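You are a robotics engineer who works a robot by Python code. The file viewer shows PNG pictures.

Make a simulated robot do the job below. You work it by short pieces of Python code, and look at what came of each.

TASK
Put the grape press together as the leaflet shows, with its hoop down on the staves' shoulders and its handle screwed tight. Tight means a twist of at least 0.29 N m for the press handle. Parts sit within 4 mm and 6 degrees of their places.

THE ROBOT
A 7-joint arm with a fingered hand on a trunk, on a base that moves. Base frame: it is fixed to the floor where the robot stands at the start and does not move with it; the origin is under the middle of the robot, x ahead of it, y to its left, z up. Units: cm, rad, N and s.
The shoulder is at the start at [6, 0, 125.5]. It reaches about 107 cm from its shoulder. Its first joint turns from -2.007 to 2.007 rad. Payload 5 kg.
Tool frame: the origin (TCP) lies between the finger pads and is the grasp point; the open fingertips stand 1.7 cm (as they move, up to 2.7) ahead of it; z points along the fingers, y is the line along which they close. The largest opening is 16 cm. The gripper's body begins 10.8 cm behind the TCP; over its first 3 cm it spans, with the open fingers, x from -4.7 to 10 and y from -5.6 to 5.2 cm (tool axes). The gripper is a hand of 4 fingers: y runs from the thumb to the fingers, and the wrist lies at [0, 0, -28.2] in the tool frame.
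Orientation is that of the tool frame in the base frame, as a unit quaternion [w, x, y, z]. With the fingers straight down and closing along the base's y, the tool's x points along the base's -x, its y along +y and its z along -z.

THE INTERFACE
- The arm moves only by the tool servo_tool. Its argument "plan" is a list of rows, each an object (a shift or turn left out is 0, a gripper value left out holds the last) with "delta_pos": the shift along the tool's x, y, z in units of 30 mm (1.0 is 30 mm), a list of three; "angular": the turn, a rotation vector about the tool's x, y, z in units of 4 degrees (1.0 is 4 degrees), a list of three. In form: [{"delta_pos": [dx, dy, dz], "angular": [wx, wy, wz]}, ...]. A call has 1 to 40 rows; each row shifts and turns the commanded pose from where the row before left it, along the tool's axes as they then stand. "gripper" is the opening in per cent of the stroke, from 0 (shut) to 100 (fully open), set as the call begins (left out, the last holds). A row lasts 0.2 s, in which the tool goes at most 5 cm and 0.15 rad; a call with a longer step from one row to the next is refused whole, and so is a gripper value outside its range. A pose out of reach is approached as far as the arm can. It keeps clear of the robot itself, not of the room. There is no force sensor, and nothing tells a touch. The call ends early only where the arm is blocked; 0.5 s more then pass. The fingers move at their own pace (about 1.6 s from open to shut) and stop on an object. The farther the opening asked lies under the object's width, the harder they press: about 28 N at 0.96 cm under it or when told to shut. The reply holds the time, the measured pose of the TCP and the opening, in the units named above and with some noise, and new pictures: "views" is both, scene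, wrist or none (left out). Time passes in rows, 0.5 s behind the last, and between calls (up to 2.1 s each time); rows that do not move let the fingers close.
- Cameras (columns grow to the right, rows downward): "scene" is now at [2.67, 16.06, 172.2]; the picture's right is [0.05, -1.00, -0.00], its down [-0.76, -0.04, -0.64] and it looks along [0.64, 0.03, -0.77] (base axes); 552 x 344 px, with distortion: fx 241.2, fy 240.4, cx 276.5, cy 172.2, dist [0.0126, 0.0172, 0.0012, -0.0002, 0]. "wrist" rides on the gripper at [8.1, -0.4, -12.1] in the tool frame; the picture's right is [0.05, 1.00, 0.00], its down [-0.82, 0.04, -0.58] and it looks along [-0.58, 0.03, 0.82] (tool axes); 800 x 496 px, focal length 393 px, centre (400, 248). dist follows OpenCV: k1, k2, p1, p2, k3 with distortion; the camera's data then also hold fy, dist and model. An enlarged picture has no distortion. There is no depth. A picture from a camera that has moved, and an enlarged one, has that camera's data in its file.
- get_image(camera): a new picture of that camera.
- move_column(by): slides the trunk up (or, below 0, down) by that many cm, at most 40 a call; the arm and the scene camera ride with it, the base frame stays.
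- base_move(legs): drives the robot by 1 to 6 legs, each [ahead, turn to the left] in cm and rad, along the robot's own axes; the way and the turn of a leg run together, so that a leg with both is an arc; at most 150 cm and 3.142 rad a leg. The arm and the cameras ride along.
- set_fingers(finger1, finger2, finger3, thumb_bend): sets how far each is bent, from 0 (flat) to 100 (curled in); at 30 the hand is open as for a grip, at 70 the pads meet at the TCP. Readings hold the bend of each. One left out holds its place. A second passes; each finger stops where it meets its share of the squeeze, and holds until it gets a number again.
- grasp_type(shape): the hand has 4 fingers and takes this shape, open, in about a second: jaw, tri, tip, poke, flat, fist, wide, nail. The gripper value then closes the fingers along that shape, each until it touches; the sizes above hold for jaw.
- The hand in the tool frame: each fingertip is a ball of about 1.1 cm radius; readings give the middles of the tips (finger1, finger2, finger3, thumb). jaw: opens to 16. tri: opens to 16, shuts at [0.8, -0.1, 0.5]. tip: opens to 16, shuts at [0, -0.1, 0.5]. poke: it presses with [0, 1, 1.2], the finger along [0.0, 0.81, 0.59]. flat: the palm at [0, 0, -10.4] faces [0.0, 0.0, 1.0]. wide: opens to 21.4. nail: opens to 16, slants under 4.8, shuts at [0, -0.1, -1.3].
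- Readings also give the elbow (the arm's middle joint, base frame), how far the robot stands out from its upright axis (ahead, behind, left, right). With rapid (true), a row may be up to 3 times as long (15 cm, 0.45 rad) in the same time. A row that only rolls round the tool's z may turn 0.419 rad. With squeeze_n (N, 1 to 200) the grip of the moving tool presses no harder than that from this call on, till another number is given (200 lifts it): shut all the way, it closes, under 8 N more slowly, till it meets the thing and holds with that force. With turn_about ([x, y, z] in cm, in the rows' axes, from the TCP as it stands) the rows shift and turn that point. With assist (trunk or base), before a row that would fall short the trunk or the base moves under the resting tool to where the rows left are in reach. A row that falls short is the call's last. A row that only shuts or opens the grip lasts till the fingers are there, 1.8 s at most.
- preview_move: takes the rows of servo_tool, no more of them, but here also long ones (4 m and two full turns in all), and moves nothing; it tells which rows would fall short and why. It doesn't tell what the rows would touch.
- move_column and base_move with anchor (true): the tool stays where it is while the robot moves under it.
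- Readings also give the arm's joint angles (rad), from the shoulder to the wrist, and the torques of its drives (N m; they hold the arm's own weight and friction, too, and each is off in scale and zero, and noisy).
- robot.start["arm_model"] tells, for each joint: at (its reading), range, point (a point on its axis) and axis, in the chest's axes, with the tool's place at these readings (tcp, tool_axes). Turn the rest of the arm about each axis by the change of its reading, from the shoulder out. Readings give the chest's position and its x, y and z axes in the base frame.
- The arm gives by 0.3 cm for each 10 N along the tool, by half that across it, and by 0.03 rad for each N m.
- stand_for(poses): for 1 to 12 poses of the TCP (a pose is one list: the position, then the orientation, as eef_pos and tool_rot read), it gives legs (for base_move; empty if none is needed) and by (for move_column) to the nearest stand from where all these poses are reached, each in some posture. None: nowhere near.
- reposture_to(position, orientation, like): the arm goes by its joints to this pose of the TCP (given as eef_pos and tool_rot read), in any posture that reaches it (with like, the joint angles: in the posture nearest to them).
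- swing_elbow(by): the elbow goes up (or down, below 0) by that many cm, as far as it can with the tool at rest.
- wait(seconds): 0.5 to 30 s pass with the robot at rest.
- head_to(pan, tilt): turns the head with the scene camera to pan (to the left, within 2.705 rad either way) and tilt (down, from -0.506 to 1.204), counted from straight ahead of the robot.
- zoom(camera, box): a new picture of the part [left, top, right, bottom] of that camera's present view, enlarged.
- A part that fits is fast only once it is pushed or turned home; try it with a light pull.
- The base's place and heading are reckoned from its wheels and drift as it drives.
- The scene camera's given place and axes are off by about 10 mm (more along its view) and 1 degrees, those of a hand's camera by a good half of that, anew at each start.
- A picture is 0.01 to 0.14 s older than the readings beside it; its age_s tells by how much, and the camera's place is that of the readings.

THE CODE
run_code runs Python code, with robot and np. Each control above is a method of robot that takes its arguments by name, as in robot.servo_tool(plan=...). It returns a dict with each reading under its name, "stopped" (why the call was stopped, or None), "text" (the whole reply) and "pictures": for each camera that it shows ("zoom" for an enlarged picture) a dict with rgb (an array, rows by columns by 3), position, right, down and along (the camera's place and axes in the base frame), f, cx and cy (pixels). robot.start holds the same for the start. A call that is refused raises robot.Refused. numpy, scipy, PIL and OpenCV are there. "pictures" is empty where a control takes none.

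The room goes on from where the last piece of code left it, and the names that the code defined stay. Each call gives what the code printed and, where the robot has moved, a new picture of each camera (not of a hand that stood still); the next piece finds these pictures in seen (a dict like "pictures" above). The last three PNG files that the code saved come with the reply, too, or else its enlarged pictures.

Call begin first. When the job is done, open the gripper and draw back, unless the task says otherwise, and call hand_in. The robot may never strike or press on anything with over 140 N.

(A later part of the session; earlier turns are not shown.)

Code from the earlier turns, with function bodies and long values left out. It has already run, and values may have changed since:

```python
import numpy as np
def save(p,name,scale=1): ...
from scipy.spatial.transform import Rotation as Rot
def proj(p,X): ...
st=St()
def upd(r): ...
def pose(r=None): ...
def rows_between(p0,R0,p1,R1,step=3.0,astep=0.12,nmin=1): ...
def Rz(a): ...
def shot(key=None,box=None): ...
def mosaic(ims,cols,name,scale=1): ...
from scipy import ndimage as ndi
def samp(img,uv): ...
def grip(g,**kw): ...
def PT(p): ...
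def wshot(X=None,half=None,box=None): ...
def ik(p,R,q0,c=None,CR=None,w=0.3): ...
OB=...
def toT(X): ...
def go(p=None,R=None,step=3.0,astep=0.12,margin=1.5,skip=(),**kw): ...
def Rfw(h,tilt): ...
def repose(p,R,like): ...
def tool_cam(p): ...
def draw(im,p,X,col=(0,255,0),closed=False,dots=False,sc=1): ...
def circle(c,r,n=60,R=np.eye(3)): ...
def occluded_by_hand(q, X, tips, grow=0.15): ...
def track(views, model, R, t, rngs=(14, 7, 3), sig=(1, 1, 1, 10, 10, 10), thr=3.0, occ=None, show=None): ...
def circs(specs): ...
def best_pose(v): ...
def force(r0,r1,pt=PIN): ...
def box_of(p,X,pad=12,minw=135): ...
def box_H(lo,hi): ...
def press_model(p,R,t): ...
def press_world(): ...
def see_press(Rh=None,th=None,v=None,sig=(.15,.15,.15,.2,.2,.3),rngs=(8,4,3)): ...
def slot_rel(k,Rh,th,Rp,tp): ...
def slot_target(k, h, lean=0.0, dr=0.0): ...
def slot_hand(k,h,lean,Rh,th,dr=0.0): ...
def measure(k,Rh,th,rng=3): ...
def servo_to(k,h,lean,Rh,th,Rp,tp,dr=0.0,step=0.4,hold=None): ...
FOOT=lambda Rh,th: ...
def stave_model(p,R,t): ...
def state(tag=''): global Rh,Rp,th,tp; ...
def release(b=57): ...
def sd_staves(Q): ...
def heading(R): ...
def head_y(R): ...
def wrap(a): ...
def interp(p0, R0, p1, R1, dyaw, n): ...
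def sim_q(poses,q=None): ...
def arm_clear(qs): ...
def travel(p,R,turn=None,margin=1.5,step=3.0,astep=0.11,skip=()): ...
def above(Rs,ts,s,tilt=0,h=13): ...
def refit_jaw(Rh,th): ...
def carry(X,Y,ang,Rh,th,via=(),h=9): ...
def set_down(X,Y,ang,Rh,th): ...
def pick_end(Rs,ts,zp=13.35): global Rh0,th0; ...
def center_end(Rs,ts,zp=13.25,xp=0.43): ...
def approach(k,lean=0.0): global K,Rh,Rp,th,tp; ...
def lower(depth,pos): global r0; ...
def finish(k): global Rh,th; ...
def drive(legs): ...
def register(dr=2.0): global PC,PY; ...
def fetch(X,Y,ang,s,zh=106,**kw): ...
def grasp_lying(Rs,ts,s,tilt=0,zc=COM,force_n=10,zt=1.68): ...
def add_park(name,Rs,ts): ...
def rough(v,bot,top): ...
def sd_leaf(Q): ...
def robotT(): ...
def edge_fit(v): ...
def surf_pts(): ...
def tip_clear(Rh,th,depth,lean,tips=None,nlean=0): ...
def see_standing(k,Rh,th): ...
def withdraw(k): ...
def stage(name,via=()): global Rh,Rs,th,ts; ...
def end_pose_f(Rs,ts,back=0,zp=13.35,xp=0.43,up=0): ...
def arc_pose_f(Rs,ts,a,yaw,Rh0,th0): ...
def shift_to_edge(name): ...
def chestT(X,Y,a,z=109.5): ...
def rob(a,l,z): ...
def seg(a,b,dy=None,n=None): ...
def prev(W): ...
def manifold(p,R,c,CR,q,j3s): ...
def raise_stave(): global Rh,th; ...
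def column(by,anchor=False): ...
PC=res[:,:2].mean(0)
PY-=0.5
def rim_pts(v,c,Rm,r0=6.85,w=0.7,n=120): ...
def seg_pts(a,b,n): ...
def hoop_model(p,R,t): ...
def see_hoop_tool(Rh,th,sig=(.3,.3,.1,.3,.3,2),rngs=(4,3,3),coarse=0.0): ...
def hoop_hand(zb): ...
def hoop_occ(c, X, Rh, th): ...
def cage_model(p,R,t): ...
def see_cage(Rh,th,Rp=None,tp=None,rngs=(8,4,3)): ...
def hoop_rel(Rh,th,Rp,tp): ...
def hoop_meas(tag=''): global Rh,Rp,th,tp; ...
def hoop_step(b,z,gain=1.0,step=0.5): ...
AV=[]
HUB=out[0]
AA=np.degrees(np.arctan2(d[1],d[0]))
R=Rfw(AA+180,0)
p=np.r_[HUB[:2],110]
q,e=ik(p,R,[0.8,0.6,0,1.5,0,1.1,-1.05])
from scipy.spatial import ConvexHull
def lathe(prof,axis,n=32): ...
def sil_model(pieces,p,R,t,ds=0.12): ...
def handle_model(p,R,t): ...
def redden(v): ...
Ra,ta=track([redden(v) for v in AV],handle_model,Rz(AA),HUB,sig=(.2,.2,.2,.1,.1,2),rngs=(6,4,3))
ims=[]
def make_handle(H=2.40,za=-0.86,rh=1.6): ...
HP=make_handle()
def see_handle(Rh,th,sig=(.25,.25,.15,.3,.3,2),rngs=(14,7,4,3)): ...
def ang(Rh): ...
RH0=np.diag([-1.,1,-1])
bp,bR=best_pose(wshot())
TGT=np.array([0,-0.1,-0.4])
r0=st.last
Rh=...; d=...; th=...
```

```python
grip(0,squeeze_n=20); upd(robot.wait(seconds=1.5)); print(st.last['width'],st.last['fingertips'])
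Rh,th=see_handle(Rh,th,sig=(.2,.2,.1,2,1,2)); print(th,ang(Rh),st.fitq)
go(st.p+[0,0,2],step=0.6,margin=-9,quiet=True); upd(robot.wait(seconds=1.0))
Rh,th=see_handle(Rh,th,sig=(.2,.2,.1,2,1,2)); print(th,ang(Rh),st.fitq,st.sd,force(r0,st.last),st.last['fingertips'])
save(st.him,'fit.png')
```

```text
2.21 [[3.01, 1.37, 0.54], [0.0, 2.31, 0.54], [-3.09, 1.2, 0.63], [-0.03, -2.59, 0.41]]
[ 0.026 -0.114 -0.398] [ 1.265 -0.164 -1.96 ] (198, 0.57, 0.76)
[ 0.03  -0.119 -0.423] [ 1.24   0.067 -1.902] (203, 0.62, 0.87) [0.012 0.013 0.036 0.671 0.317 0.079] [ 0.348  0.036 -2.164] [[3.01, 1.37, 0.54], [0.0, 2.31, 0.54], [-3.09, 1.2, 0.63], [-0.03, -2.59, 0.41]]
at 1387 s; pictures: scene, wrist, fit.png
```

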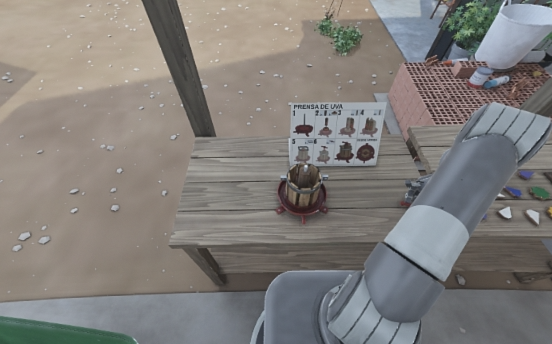

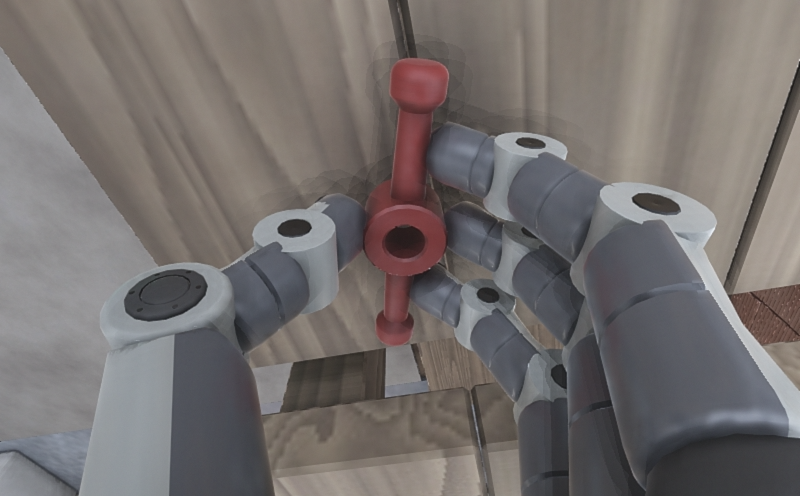

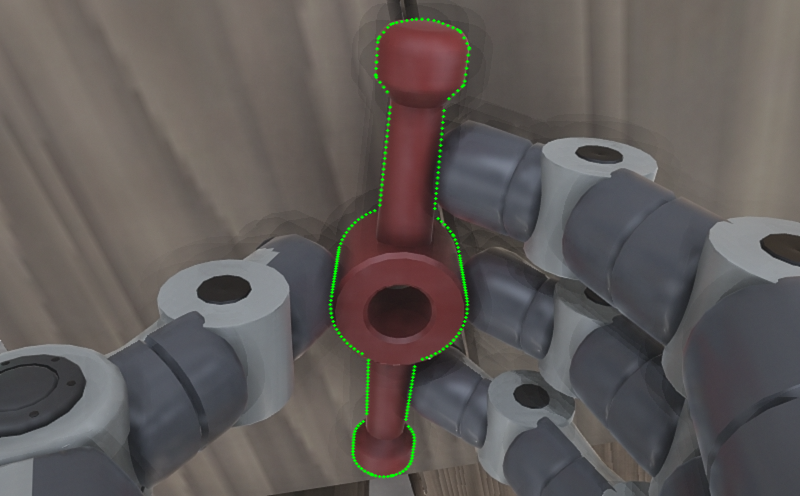

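```python
st.held=np.vstack([np.c_[np.array([[x_,0,-0.86] for x_ in np.arange(-5.2,5.3,1.3)])@Rh.T+th,np.full(9,0.9)],np.r_[Rh@[0,0,-1.2]+th,1.3][None]])
go(np.r_[st.p[:2],108],step=2.0,quiet=True); upd(robot.wait(seconds=0.5))
Rh,th=see_handle(Rh,th,sig=(.1,.1,.1,1,1,1)); print(th,ang(Rh),st.fitq)
R=Rfw(PY-90+315,0); p=np.r_[PC,107]-R@np.r_[th[:2],0]
travel(p,R,turn=wrap(head_y(R)-head_y(st.R)),step=1.8,astep=0.07); upd(robot.wait(seconds=0.5))
r=upd(robot.swing_elbow(by=20)); print(r['joint angles'])
Rh,th=see_handle(Rh,th,sig=(.1,.1,.1,1,1,1)); print(th,ang(Rh),st.fitq)
save(st.him,'fit.png')
```

```text
[ 0.016 -0.118 -0.417] [ 0.854  0.327 -2.104] (211, 0.7, 0.81)
t 1398.7 pos [ 57.02  25.01 106.81] err [ 0.072  0.19  -0.19 ] aerr(deg) [-0.08  -0.082 -0.21 ] w 2.19 stop None
  turn 150 clear (2.92, 'spindle', 'held') (26.7, 'spindle') q [0.351, 0.435, 0.546, 1.92, -0.565, 1.012, -2.285]
[0.152, 0.4, 0.304, 1.92, -0.419, 0.986, -2.398]
[ 0.015 -0.132 -0.387] [ 0.707 -0.298 -2.756] (201, 0.71, 0.79)
at 1400 s; pictures: scene, wrist, fit.png
```

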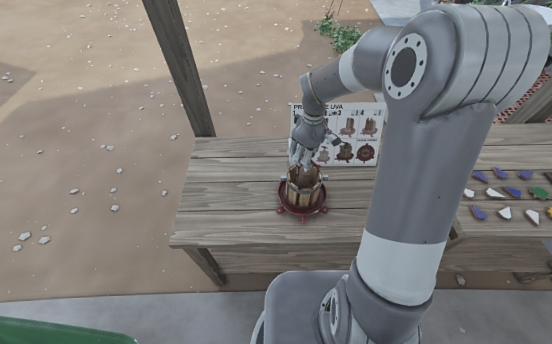

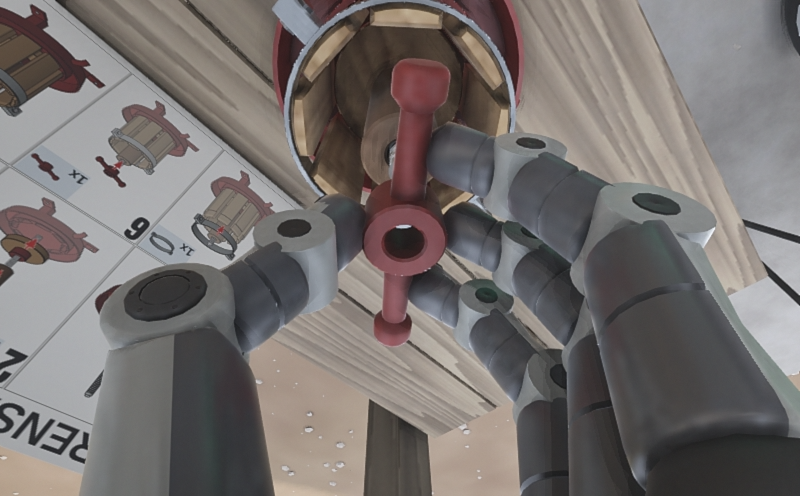

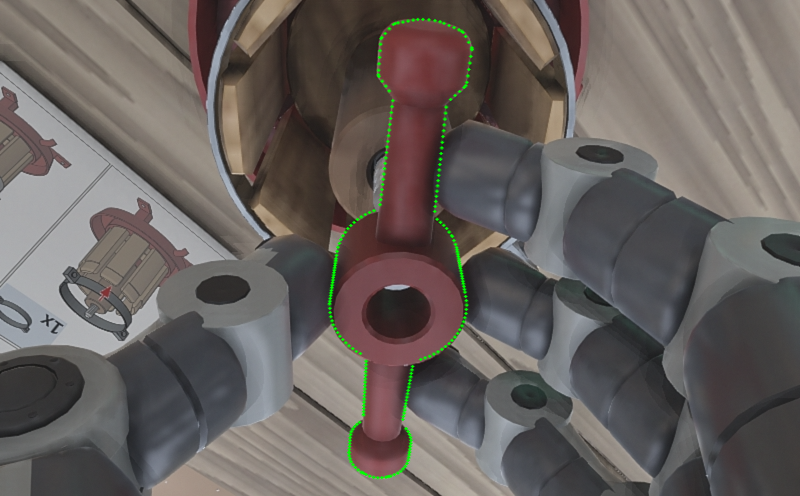

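```python
def handle_occ(p,X,Rh,th,grow=4):
    uv=proj(p,X); o=np.zeros(len(X),bool)
    for V in HP:
        h=ConvexHull(proj(p,V@Rh.T+th)); o|=(uv@h.equations[:,:2].T+h.equations[:,2]).max(1)<grow
    return o
ZH=95.53
def see_ring(Rh,th,box=(230,0,590,223),coarse=0.4):
    v=wshot(box=list(box)); st.v=v; q=tool_cam(v['raw']); tips=st.last['fingertips']; bp,bR=best_pose(v)
    Ro,to=bR.T@Rz(PY-90),bR.T@(np.r_[PC,ZH]-bp)
    occ=lambda p,X:occluded_by_hand(p,X,tips,0.25)|(handle_occ(p,X,Rh,th,6) if Rh is not None else False)
    B=ndi.gaussian_filter(q['rgb'][...,2].astype(float),1.5); Xm,_=circs([(6.85,0,120)]); Xm=Xm@Ro.T+to; Xm=Xm[~occ(q,Xm)]
    g=np.arange(-coarse,coarse+.01,0.05); D=np.array([[a,b,c_] for a in g for b in g for c_ in (-.15,0,.15)])
    sc=np.nanmean(samp(B,proj(q,(Xm[None]+D[:,None]).reshape(-1,3))).reshape(len(D),-1),1); to=to+D[sc.argmax()]
    return track([q],hoop_model,Ro,to,occ=occ,sig=(.2,.2,.1,.15,.15,1),rngs=(3,3,2.5))
SPV=[lathe([(-2.2,0.69),(-0.3,0.69),(0,0.5)],'z')]
def spindle_model(p,R,t):
    X,T=sil_model(SPV,p,R,t,0.06); k=X[:,2]>-1.9; return X[k],T[k]
p0=st.p.copy()
go(st.p+st.R@[0,3.3,0.5],quiet=True); upd(robot.wait(seconds=0.5))
Ro,to=see_ring(Rh,th,box=(130,0,570,273)); print(to,st.fitq); i1=st.ims[0]
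q=tool_cam(st.v['raw']); tip0=to+Ro@[0,0,102-ZH]
v=wshot(box=box_of(tool_cam(shot()[0]),circle(tip0+[0,0,1],2.4),5)); q=tool_cam(v['raw']); tips=st.last['fingertips']
R2,t2=track([q],spindle_model,Ro,tip0,sig=(.2,.2,.06,.1,.1,.1),rngs=(14,8,4),occ=lambda p,X:occluded_by_hand(p,X,tips,0.0)); print('tip rel hoop',Ro.T@(t2-to),st.fitq,st.sd)
mosaic([i1,st.ims[0]],2,'fit.png')
```

```text
[ 0.165 -3.4   10.783] (97, 0.62, 0.84)
tip rel hoop [ 0.021 -0.105  6.495] (92, 0.28, 0.92) [0.011 0.021 0.042 0.099 0.096 0.1  ]
at 1402 s; pictures: scene, wrist, fit.png
```

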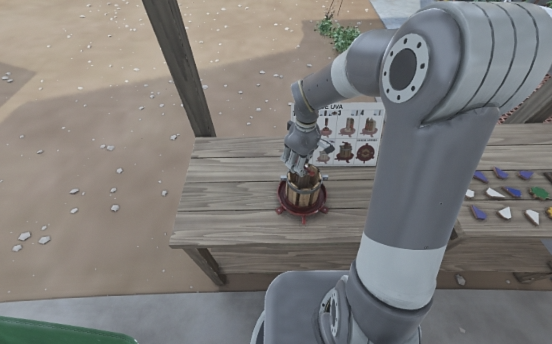

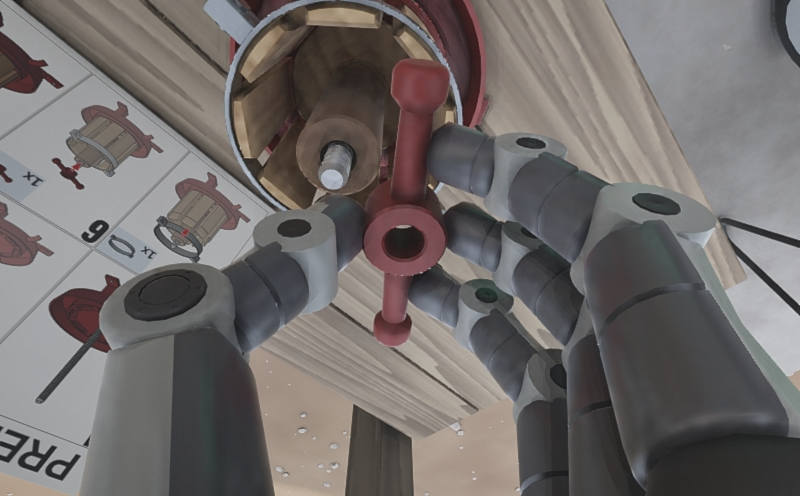

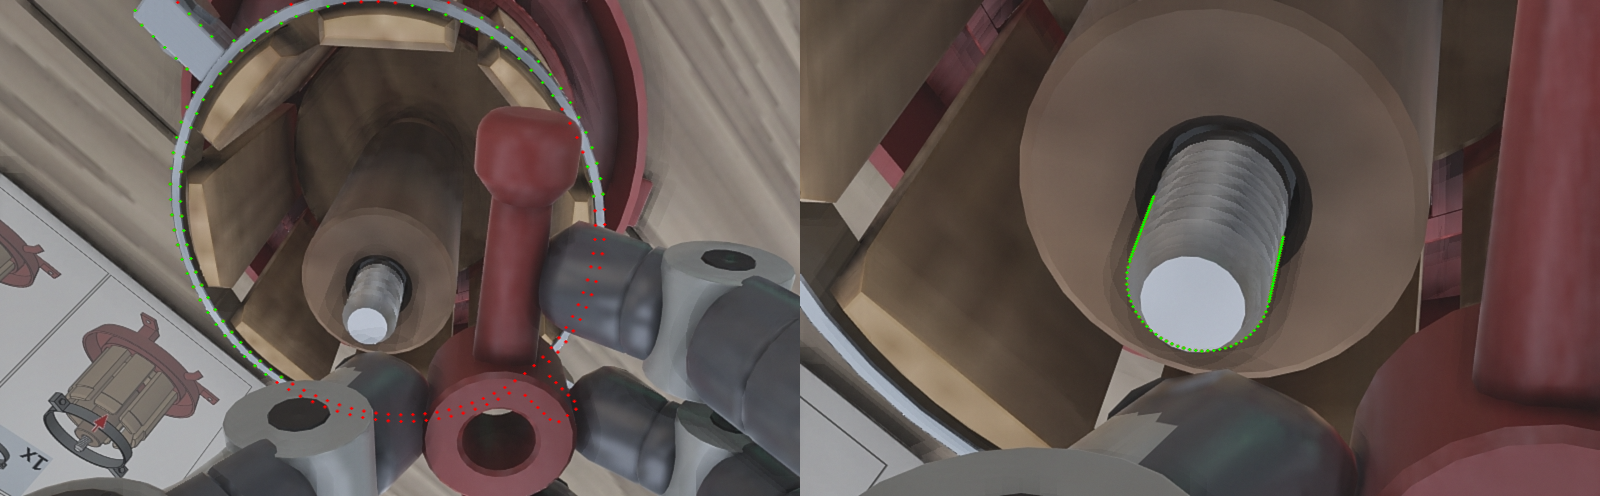

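```python
TIP=np.array([0.0,-0.08,6.48])
def hub_rel(tag='',track_h=True):
    global Rh,th,Ro,to
    upd(robot.wait(seconds=0.5))
    if track_h: Rh,th=see_handle(Rh,th,sig=(.1,.1,.1,1,1,2),rngs=(8,4,3))
    f1=st.fitq
    Ro,to=see_ring(Rh,th,box=(200,0,620,260))
    b=Ro.T@(th+Rh@[0,0,-2.4]-to)-TIP; ax=Ro.T@Rh[:,2]; yaw=np.degrees(np.arctan2((Ro.T@Rh)[1,0],(Ro.T@Rh)[0,0]))
    print(tag,'hub bottom rel tip',b,'tilt',np.degrees(ax[:2]),'yaw %.1f'%yaw,'in hand',th,ang(Rh),f1,st.fitq); return b,ax,yaw
go(p0,quiet=True)
b,ax,yaw=hub_rel()
def hub_step(b,z,gain=1.0,step=0.5):
    go(st.p+Rz(PY-90)@np.array([-b[0]*gain,-b[1]*gain,z-b[2]]),step=step,quiet=True,margin=-9)
hub_step(b,0.45); b,ax,yaw=hub_rel()
for it in range(3):
    if abs(b[:2]).max()<0.05: break
    hub_step(b,0.35,0.7); b,ax,yaw=hub_rel()
mosaic([st.ims[0],st.him],2,'fit.png')
```

```text
hub bottom rel tip [-0.12   0.18   2.836] tilt [ 0.798 -0.132] yaw 132.0 in hand [ 0.016 -0.126 -0.355] [ 0.494 -0.643 -2.806] (197, 0.6, 0.81) (107, 0.61, 0.92)
 hub bottom rel tip [-0.078  0.034  0.453] tilt [ 0.809 -0.184] yaw 132.0 in hand [ 0.008 -0.123 -0.348] [ 0.498 -0.718 -2.837] (195, 0.65, 0.78) (107, 0.78, 0.91)
 hub bottom rel tip [0.024 0.066 0.297] tilt [ 0.742 -0.355] yaw 132.1 in hand [ 0.008 -0.12  -0.338] [ 0.267 -0.817 -2.834] (196, 0.64, 0.77) (105, 0.78, 0.9)
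 hub bottom rel tip [ 0.008 -0.014  0.272] tilt [ 0.542 -0.831] yaw 132.1 in hand [-0.001 -0.115 -0.309] [-0.129 -0.981 -2.844] (193, 0.72, 0.82) (108, 0.81, 0.87)
at 1407 s; pictures: scene, wrist, fit.png
```

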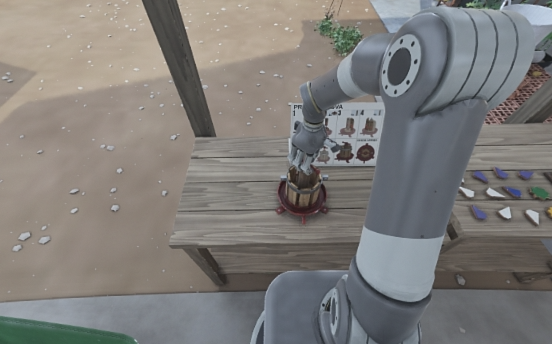

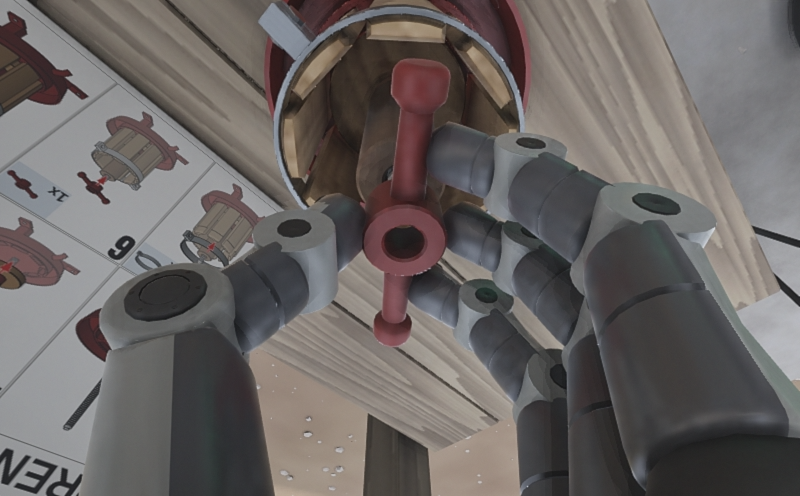

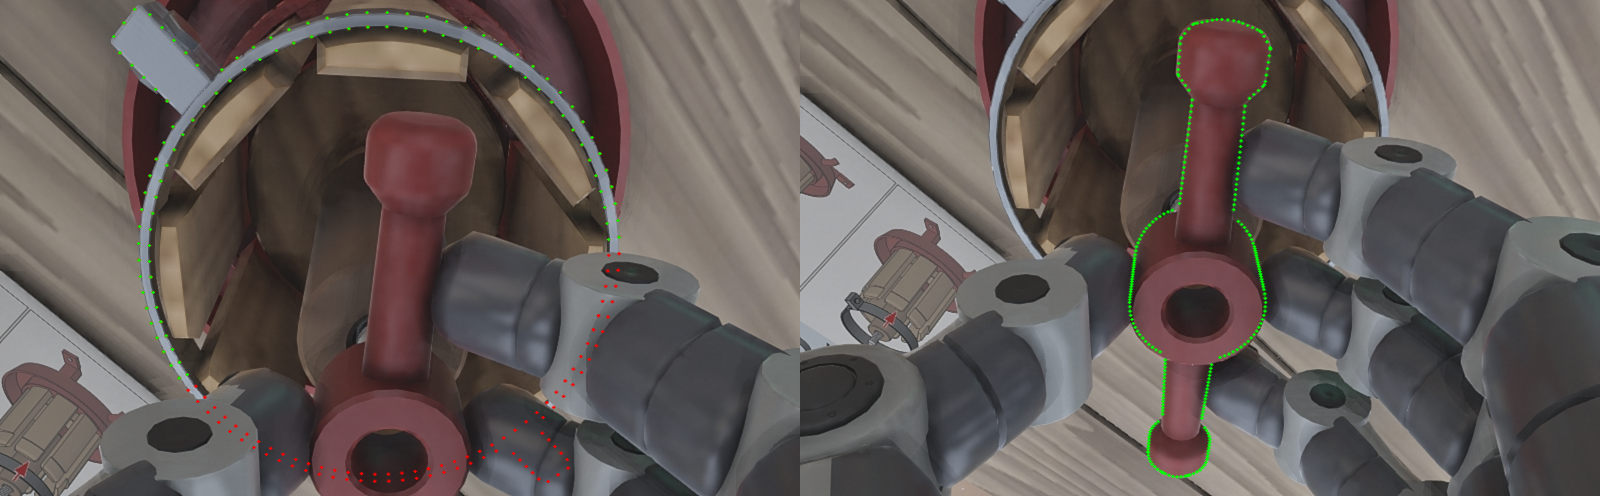

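```python
TH0=np.array([0.02,-0.12,-0.39])
def hub_rel(tag=''):
    global Rh,th,Ro,to
    upd(robot.wait(seconds=0.5))
    yaw=ang(Rh)[2]
    Rh,th=see_handle(RH0@Rz(yaw),TH0.copy(),sig=(.15,.15,.15,1,0.6,2),rngs=(12,6,4,3))
    f1=st.fitq
    Ro,to=see_ring(Rh,th,box=(200,0,620,260))
    b=Ro.T@(th+Rh@[0,0,-2.4]-to)-TIP; ax=Ro.T@Rh[:,2]; yaw=np.degrees(np.arctan2((Ro.T@Rh)[1,0],(Ro.T@Rh)[0,0]))
    print(tag,'hub',b,'tilt',np.degrees(ax[:2]),'yaw %.1f'%yaw,'in hand',th,ang(Rh),f1[0],f1[2],st.fitq[0],st.fitq[2]); return b,ax,yaw
go(st.p+[0,0,-0.1],quiet=True,margin=-9); b,ax,yaw=hub_rel(); r0=st.last
for it in range(14):
    go(st.p+[0,0,-0.15],quiet=True,margin=-9); b,ax,yaw=hub_rel(); F=force(r0,st.last); print('     F',F,'t7 %.2f'%st.last['joint torques'][6],'zc %.2f z %.2f'%(st.p[2],st.last['eef_pos'][2]))
    if F[2]>3.5 or np.hypot(*F[:2])>3: break
mosaic([st.ims[0],st.him],2,'fit.png')
```

```text
hub [ 0.025 -0.019  0.303] tilt [ 0.148 -0.233] yaw 132.1 in hand [ 0.01  -0.116 -0.394] [-0.01  -0.293 -2.819] 201 0.75 105 0.91
 hub [0.014 0.002 0.095] tilt [ 0.266 -0.172] yaw 132.1 in hand [ 0.012 -0.119 -0.395] [ 0.124 -0.312 -2.816] 202 0.74 101 0.83
     F [ 0.309  0.016 -0.248] t7 0.20 zc 104.31 z 104.21
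 hub [-0.002 -0.016  0.034] tilt [ 0.168 -0.057] yaw 132.0 in hand [-0.008 -0.118 -0.393] [ 0.077 -0.169 -2.847] 200 0.73 104 0.9
     F [ 0.164  0.052 -0.512] t7 0.22 zc 104.16 z 103.84
 hub [-0.021 -0.018 -0.154] tilt [ 0.021 -0.058] yaw 132.0 in hand [-0.014 -0.117 -0.402] [ 0.066 -0.05  -2.857] 205 0.72 102 0.91
     F [ 0.304  0.08  -0.466] t7 0.16 zc 104.01 z 103.72
 hub [-0.021 -0.032 -0.269] tilt [-0.027 -0.097] yaw 132.0 in hand [-0.016 -0.117 -0.404] [-0.065 -0.055 -2.882] 205 0.76 105 0.87
     F [ 0.25  -0.184  0.321] t7 0.16 zc 103.86 z 103.74
 hub [-0.026  0.004 -0.518] tilt [ 0.404 -0.072] yaw 132.3 in hand [-0.019 -0.158 -0.356] [ 0.282 -0.336 -2.599] 206 0.73 103 0.86
     F [ 0.155 -0.062 -0.087] t7 0.20 zc 103.71 z 103.52
 hub [-0.023  0.019 -0.599] tilt [ 0.433 -0.042] yaw 132.3 in hand [-0.002 -0.159 -0.369] [ 0.298 -0.341 -2.596] 209 0.73 102 0.89
     F [ 0.277  0.063 -0.151] t7 0.20 zc 103.56 z 103.38
 hub [-0.038  0.035 -0.8  ] tilt [0.536 0.161] yaw 132.3 in hand [-0.014 -0.163 -0.37 ] [ 0.52  -0.222 -2.61 ] 207 0.75 102 0.85
     F [ 0.279  0.018 -0.273] t7 0.21 zc 103.41 z 103.24
 hub [ 0.06   0.014 -0.961] tilt [0.541 0.086] yaw 132.3 in hand [-0.008 -0.162 -0.373] [ 0.427 -0.27  -2.631] 205 0.75 100 0.84
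     F [ 0.201  0.193 -0.146] t7 0.18 zc 103.26 z 103.16
 hub [ 0.02  -0.018 -1.131] tilt [0.529 0.152] yaw 132.3 in hand [-0.01  -0.166 -0.372] [ 0.523 -0.272 -2.64 ] 206 0.75 96 0.85
     F [ 0.134  0.023 -0.212] t7 0.16 zc 103.11 z 103.07
 hub [ 0.009  0.01  -1.217] tilt [0.392 0.052] yaw 132.2 in hand [-0.014 -0.163 -0.37 ] [ 0.345 -0.247 -2.651] 207 0.73 99 0.85
     F [ 0.161  0.069 -0.13 ] t7 0.22 zc 102.96 z 102.79
 hub [ 0.001  0.013 -1.449] tilt [-0.001  0.049] yaw 132.2 in hand [-0.009 -0.16  -0.376] [ 0.074  0.022 -2.658] 207 0.79 100 0.84
     F [-0.4   -0.207 -1.351] t7 0.20 zc 102.81 z 102.58
 hub [ 0.002  0.003 -1.46 ] tilt [ 0.156 -0.104] yaw 132.2 in hand [-0.002 -0.171 -0.396] [ 0.165 -0.119 -2.599] 209 0.78 101 0.85
     F [1.656 1.773 0.477] t7 0.18 zc 102.66 z 102.55
 hub [-0.007  0.017 -1.476] tilt [-0.034 -0.058] yaw 132.2 in hand [-0.015 -0.167 -0.411] [ 0.082  0.014 -2.613] 208 0.76 100 0.84
     F [0.768 0.211 4.26 ] t7 0.19 zc 102.51 z 102.53
at 1421 s; pictures: scene, wrist, fit.png
```

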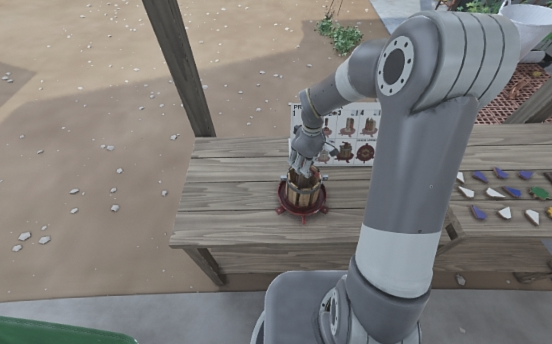

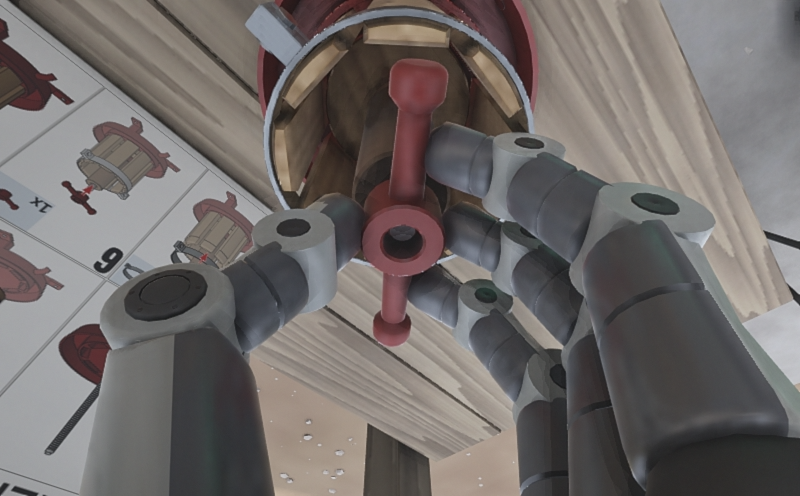

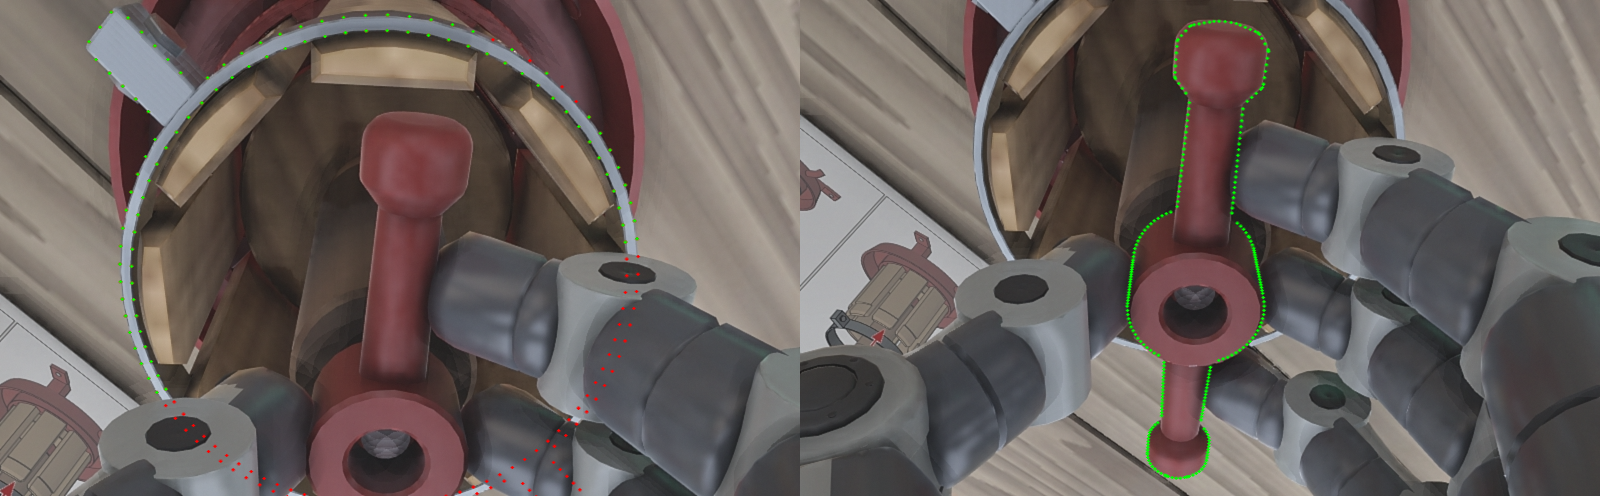

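```python
AXT=np.array([-0.01,-0.16,0])
def turn(deg,dz=0.0,rate=7.5):
    A=st.p+st.R@AXT; n=int(np.ceil(abs(deg)/rate)); ps=[]
    for t in np.linspace(0,1,n+1)[1:]:
        R=Rz(-deg*t)@st.R; ps.append((A-R@AXT+[0,0,dz*t],R))
    rows=[];p,R=st.p,st.R
    for p1,R1 in ps: rows+=rows_between(p,R,p1,R1,4.5,0.145); p,R=p1,R1
    r=upd(robot.servo_tool(plan=rows)); st.p,st.R=p,R
    if r['stopped']: print(r['text'])
    return r
def yaw_err():
    mp,mR=pose(st.last); return np.degrees(Rot.from_matrix(mR@st.R.T).as_rotvec()[2])
LOG=[]; TOT=0
def step_turn(deg,dz,rate=7.5):
    global TOT
    r=turn(deg,dz,rate); TOT+=deg; t7=r['joint torques'][6]
    b,ax,yaw=hub_rel('%4d'%TOT); F=force(r0,st.last); LOG.append((TOT,b[2],yaw,t7,st.last['joint torques'][6],*F))
    print('       F',F,'t7 %.2f %.2f'%(t7,st.last['joint torques'][6]),'j7 %.2f'%st.last['joint angles'][6],'zc %.2f'%st.p[2],'yerr %.2f'%yaw_err()); return b,F,st.last['joint torques'][6]
for it in range(4):
    b,F,t7=step_turn(30,-0.025)
    if abs(t7-0.2)>0.6 or abs(F[2])>12: break
mosaic([st.ims[0],st.him],2,'fit.png')
```

```text
30 hub [-0.014  0.001 -1.512] tilt [ 0.143 -0.337] yaw 102.9 in hand [ 0.006 -0.157 -0.403] [ 0.389 -0.112 -1.977] 201 0.83 95 0.93
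       F [-0.451  1.768  4.158] t7 0.24 0.24 j7 -1.86 zc 102.49 yerr 0.22
  60 hub [-0.034  0.011 -1.568] tilt [-0.034 -0.316] yaw 73.2 in hand [ 0.01  -0.13  -0.412] [ 0.059 -0.071 -1.856] 202 0.77 110 0.92
       F [-1.563  2.216  4.662] t7 0.28 0.21 j7 -1.40 zc 102.46 yerr 0.10
  90 hub [-0.036  0.02  -1.581] tilt [-0.041 -0.367] yaw 42.7 in hand [ 0.012 -0.134 -0.409] [ 0.332 -0.172 -1.903] 200 0.83 104 0.94
       F [-1.163  1.991  4.184] t7 0.27 0.22 j7 -0.93 zc 102.44 yerr -0.29
 120 hub [-0.03   0.041 -1.532] tilt [-0.076 -0.309] yaw 12.8 in hand [ 0.015 -0.137 -0.433] [ 0.454 -0.181 -1.954] 209 0.76 92 0.85
       F [-2.019  2.898  6.138] t7 0.27 0.23 j7 -0.49 zc 102.41 yerr -0.18
at 1428 s; pictures: scene, wrist, fit.png
```

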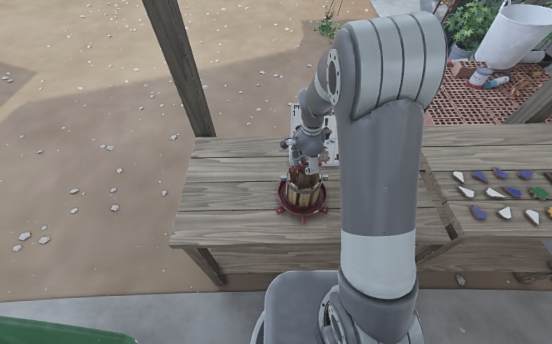

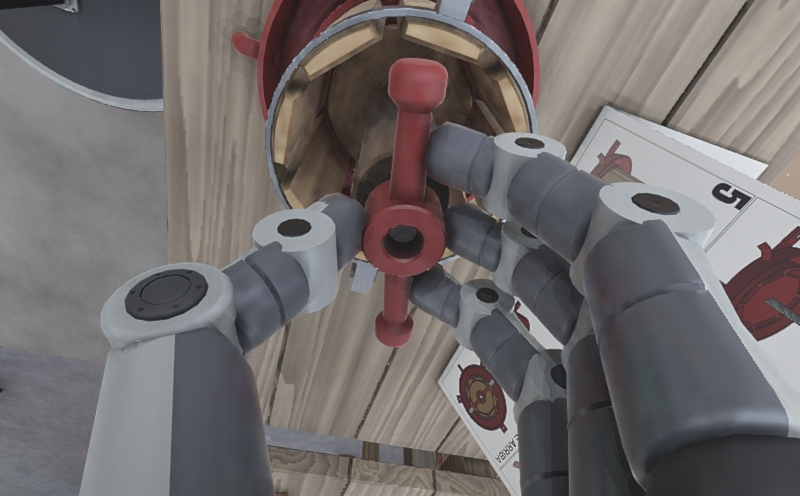

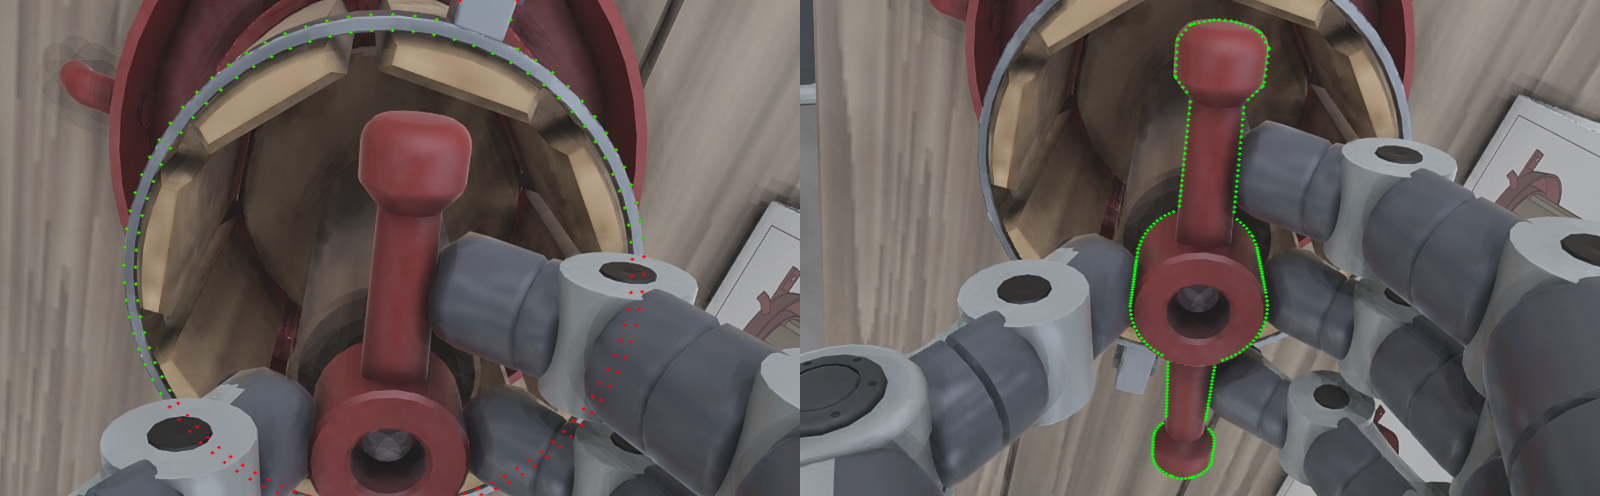

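```python
def relieve(F,fz=3.0):
    d=np.r_[np.clip(F[:2]*0.010,-0.04,0.04),np.clip((F[2]-fz)*0.015,-0.05,0.05)]; st_p=st.p+d
    return d
def turn(deg,dp=(0,0,0),rate=7.5):
    A=st.p+st.R@AXT; n=int(np.ceil(abs(deg)/rate)); ps=[]; dp=np.array(dp,float)
    for t in np.linspace(0,1,n+1)[1:]:
        R=Rz(-deg*t)@st.R; ps.append((A-R@AXT+dp*t,R))
    rows=[];p,R=st.p,st.R
    for p1,R1 in ps: rows+=rows_between(p,R,p1,R1,4.5,0.145); p,R=p1,R1
    r=upd(robot.servo_tool(plan=rows)); st.p,st.R=p,R
    if r['stopped']: print(r['text'])
    return r
PITCH=0.3
for it in range(6):
    if st.last['joint angles'][6]>2.4: break
    b,F,t7=step_turn(30,relieve(F)+[0,0,-PITCH/12])
    if abs(t7-0.23)>0.3 or abs(F[2])>12: break
mosaic([st.ims[0],st.him],2,'fit.png')
```

```text
150 hub [-0.036  0.065 -1.623] tilt [-0.16  -0.127] yaw -16.9 in hand [ 0.029 -0.137 -0.444] [ 0.32  -0.142 -1.901] 212 0.8 91 0.95
       F [-0.658  4.752  3.907] t7 0.27 0.23 j7 -0.04 zc 102.44 yerr -0.04
 180 hub [-0.029  0.078 -1.598] tilt [ 0.061 -0.127] yaw -47.5 in hand [ 0.024 -0.129 -0.464] [ 0.058 -0.163 -2.131] 213 0.79 104 0.95
       F [0.239 2.895 2.84 ] t7 0.26 0.19 j7 0.41 zc 102.42 yerr -0.21
 210 hub [-0.005  0.086 -1.628] tilt [-0.137 -0.207] yaw -77.6 in hand [ 0.032 -0.146 -0.472] [ 0.28  -0.053 -2.214] 211 0.76 102 0.94
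       F [0.971 3.21  2.102] t7 0.20 0.22 j7 0.86 zc 102.40 yerr -0.19
 240 hub [ 0.008  0.056 -1.696] tilt [0.03  0.171] yaw -107.3 in hand [ 0.009 -0.142 -0.429] [ 0.212 -0.285 -2.042] 214 0.75 113 0.95
       F [-1.14   2.406  1.195] t7 0.27 0.20 j7 1.27 zc 102.36 yerr -0.26
 270 hub [ 0.036  0.05  -1.684] tilt [ 0.04  -0.172] yaw -137.3 in hand [ 0.018 -0.122 -0.473] [ 0.021  0.054 -1.951] 196 0.84 102 0.93
       F [-0.096  2.372 -0.766] t7 0.26 0.21 j7 1.69 zc 102.31 yerr -0.29
 300 hub [ 0.025  0.031 -1.722] tilt [-0.511  0.2  ] yaw -167.1 in hand [ 0.007 -0.121 -0.487] [ 0.226  0.178 -1.98 ] 204 0.86 91 0.91
       F [ 0.497  1.222 -3.573] t7 0.24 0.27 j7 2.11 zc 102.23 yerr -0.04
at 1438 s; pictures: scene, wrist, fit.png
```

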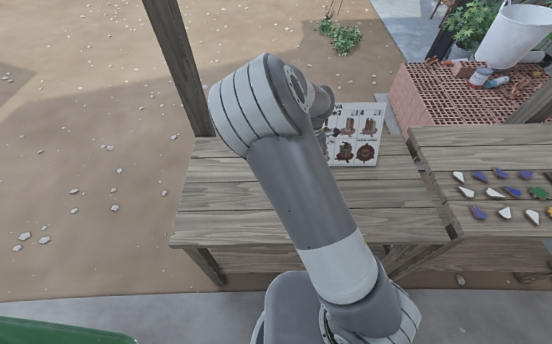

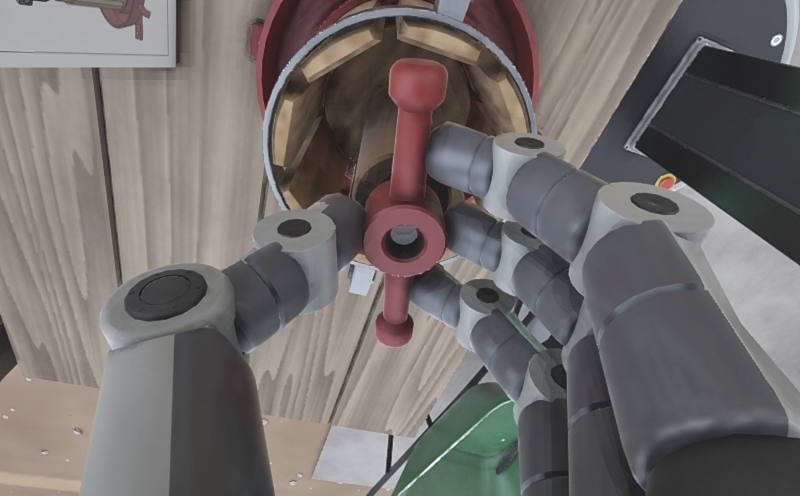

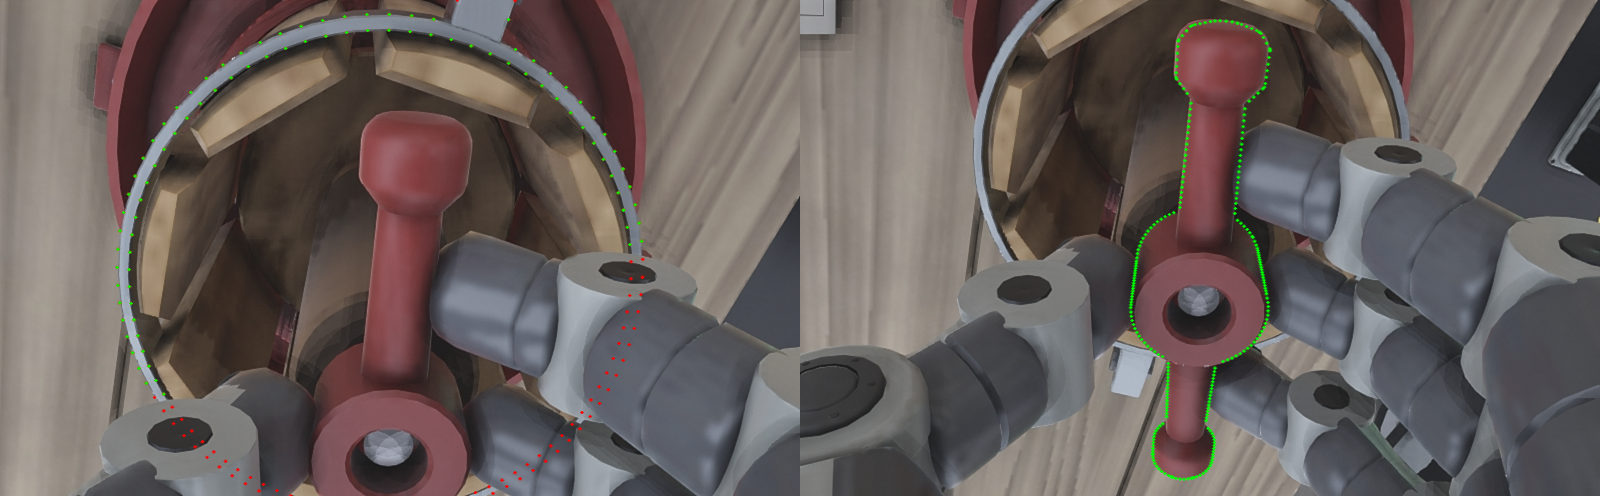

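```python
def rewind(deg=180):
    global Rh,th,r0,AXT
    grip(100); upd(robot.wait(seconds=0.8)); assert st.last['width']>15
    turn(-deg,rate=8); upd(robot.wait(seconds=0.5)); grip(42); upd(robot.wait(seconds=1.0))
    Rh=RH0.copy(); b,ax,yaw=hub_rel('open')
    for it in range(3):
        d=th-np.array([0.0,-0.12,-0.42]); a=ang(Rh)[2]+1.0
        if abs(d).max()<0.05 and abs(a)<0.8: break
        go(st.p+st.R@d*0.8,Rz(a)@st.R,quiet=True,margin=-9); Rh=Rh@Rz(-a); b,ax,yaw=hub_rel('open')
    r0=st.last; print('   t7 free %.2f j7 %.2f'%(r0['joint torques'][6],r0['joint angles'][6]),r0['joint angles'])
    return b
b=rewind()
mosaic([st.ims[0],st.him],2,'fit.png')
```

```text
open hub [ 0.005  0.037 -1.834] tilt [-0.553 -0.117] yaw 12.9 in hand [-0.018 -0.252 -0.595] [ 0.046 -0.637 -1.904] 259 0.88 93 0.96
open hub [-0.006  0.035 -1.799] tilt [-0.381 -0.102] yaw 12.9 in hand [-0.013 -0.106 -0.489] [ 0.097 -0.435 -1.051] 260 0.88 97 0.93
open hub [ 0.005  0.054 -1.812] tilt [-0.305 -0.484] yaw 12.9 in hand [-0.024 -0.105 -0.476] [ 0.488 -0.449 -1.102] 260 0.84 97 0.91
open hub [-0.025  0.028 -1.765] tilt [-0.143 -0.182] yaw 13.0 in hand [ 0.093 -0.092 -0.429] [ 0.209 -0.246 -0.997] 261 0.85 100 0.93
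   t7 free 0.19 j7 -0.47 [-0.234, 0.464, -0.161, 1.948, -0.117, 0.857, -0.473]
at 1453 s; pictures: scene, wrist, fit.png
```

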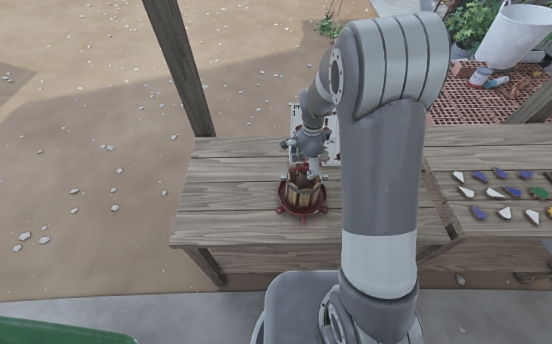

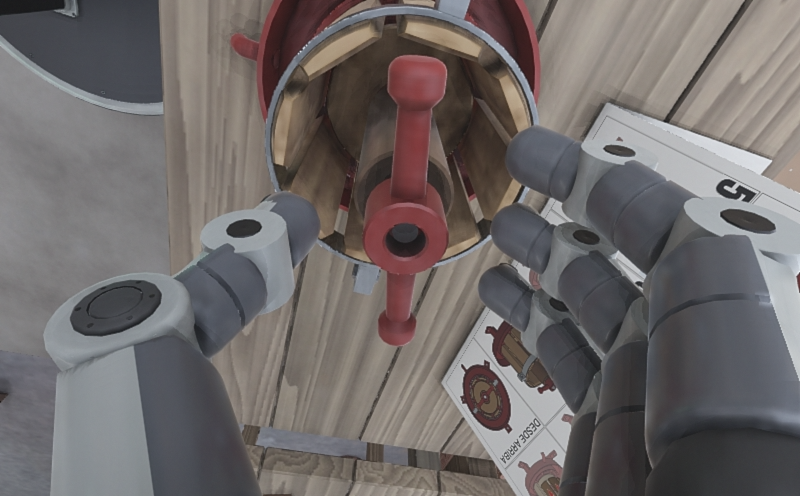

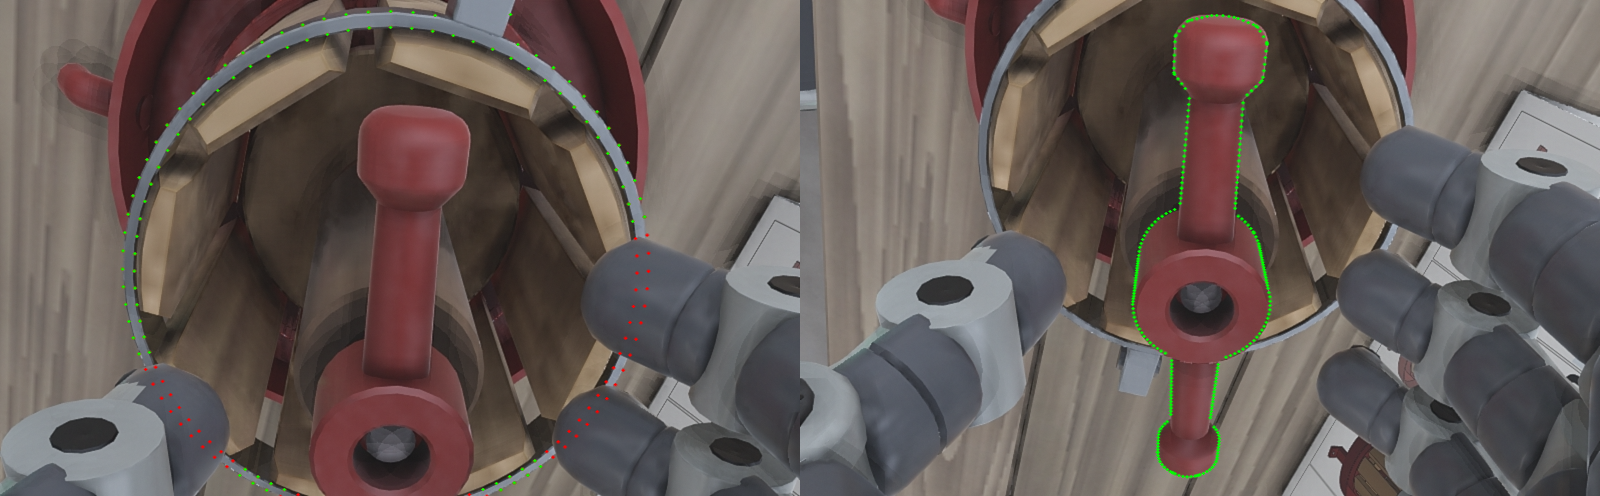

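```python
def regrip():
    global AXT,r0
    grip(0,squeeze_n=20); upd(robot.wait(seconds=1.2)); b,ax,yaw=hub_rel('grip'); AXT=np.r_[th[:2],0]
    F=force(r0,st.last); print('   F',F,st.last['fingertips'],'t7 %.2f'%st.last['joint torques'][6]); return b,F
def stroke(F,deg=180,stp=30,lim=0.2):
    global TOT
    for it in range(int(deg/stp)):
        d=np.r_[np.clip(F[:2]*0.006,-0.03,0.03),-PITCH*stp/360]
        r=turn(stp,d); TOT+=stp; t7=r['joint torques'][6]; r=upd(robot.wait(seconds=0.5)); t7b=r['joint torques'][6]; F=force(r0,r)
        print('%5d t7 %.2f %.2f j7 %.2f yerr %.2f F'%(TOT,t7,t7b,r['joint angles'][6],yaw_err()),F)
        if (t7+t7b)/2-0.23>lim or abs(F).max()>14: hub_rel('stop'); return False
    hub_rel('end'); return True
b,F=regrip(); ok=stroke(F)
if ok:
    b=rewind(); b,F=regrip(); ok=stroke(F)
mosaic([st.ims[0],st.him],2,'fit.png')
```

```text
grip hub [-0.03  0.05 -1.71] tilt [-0.092 -0.399] yaw 12.7 in hand [ 0.091 -0.088 -0.493] [ 0.31  -0.327 -1.426] 214 0.78 91 0.92
   F [-0.412 -0.482 -2.186] [[2.98, 1.34, 0.56], [0.02, 2.29, 0.55], [-3.04, 1.29, 0.63], [-0.01, -2.57, 0.36]] t7 0.23
  330 t7 0.21 0.23 j7 -0.02 yerr 0.20 F [-0.675 -0.597 -5.793]
  360 t7 0.24 0.21 j7 0.43 yerr 0.04 F [-1.238 -0.977 -6.393]
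  390 t7 0.28 0.22 j7 0.87 yerr 0.04 F [-0.367 -0.545 -5.265]
  420 t7 0.27 0.21 j7 1.31 yerr -0.01 F [ 0.507 -1.345 -4.697]
  450 t7 0.15 0.24 j7 1.74 yerr -0.15 F [ 0.334 -1.171 -5.43 ]
  480 t7 0.16 0.19 j7 2.14 yerr -0.07 F [ 1.795 -1.126 -8.184]
end hub [ 0.034  0.035 -1.849] tilt [-0.466  0.038] yaw -167.4 in hand [ 0.097 -0.051 -0.508] [ 0.127  0.256 -1.163] 209 0.78 90 0.9
open hub [-0.012  0.058 -1.958] tilt [-0.388 -0.756] yaw 12.5 in hand [ 0.034 -0.106 -0.391] [ 0.591 -0.347 -1.469] 260 0.86 95 0.93
   t7 free 0.24 j7 -0.46 [-0.232, 0.464, -0.154, 1.951, -0.124, 0.85, -0.461]
grip hub [-0.015  0.05  -1.94 ] tilt [-0.585 -0.542] yaw 12.6 in hand [ 0.042 -0.073 -0.448] [ 0.26  -0.491 -1.439] 218 0.87 89 0.93
   F [-0.408 -1.26  -2.067] [[3.04, 1.46, 0.69], [0.03, 2.39, 0.53], [-3.01, 1.22, 0.57], [0.0, -2.65, 0.42]] t7 0.20
  510 t7 0.22 0.17 j7 -0.01 yerr 0.35 F [-0.051 -0.186  0.119]
  540 t7 0.26 0.23 j7 0.43 yerr 0.36 F [0.652 3.092 0.753]
  570 t7 0.27 0.26 j7 0.87 yerr -0.06 F [2.444 2.53  0.538]
  600 t7 0.26 0.25 j7 1.30 yerr 0.10 F [ 1.939 -0.498  0.29 ]
  630 t7 0.27 0.20 j7 1.72 yerr 0.43 F [-0.142  0.728 -1.426]
  660 t7 0.18 0.21 j7 2.14 yerr -0.07 F [ 1.919 -0.726 -3.285]
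end hub [ 0.023  0.024 -2.015] tilt [0.061 0.34 ] yaw -167.2 in hand [ 0.068 -0.066 -0.519] [ 0.141 -0.114 -0.989] 207 0.83 90 0.89
at 1495 s; pictures: scene, wrist, fit.png
```

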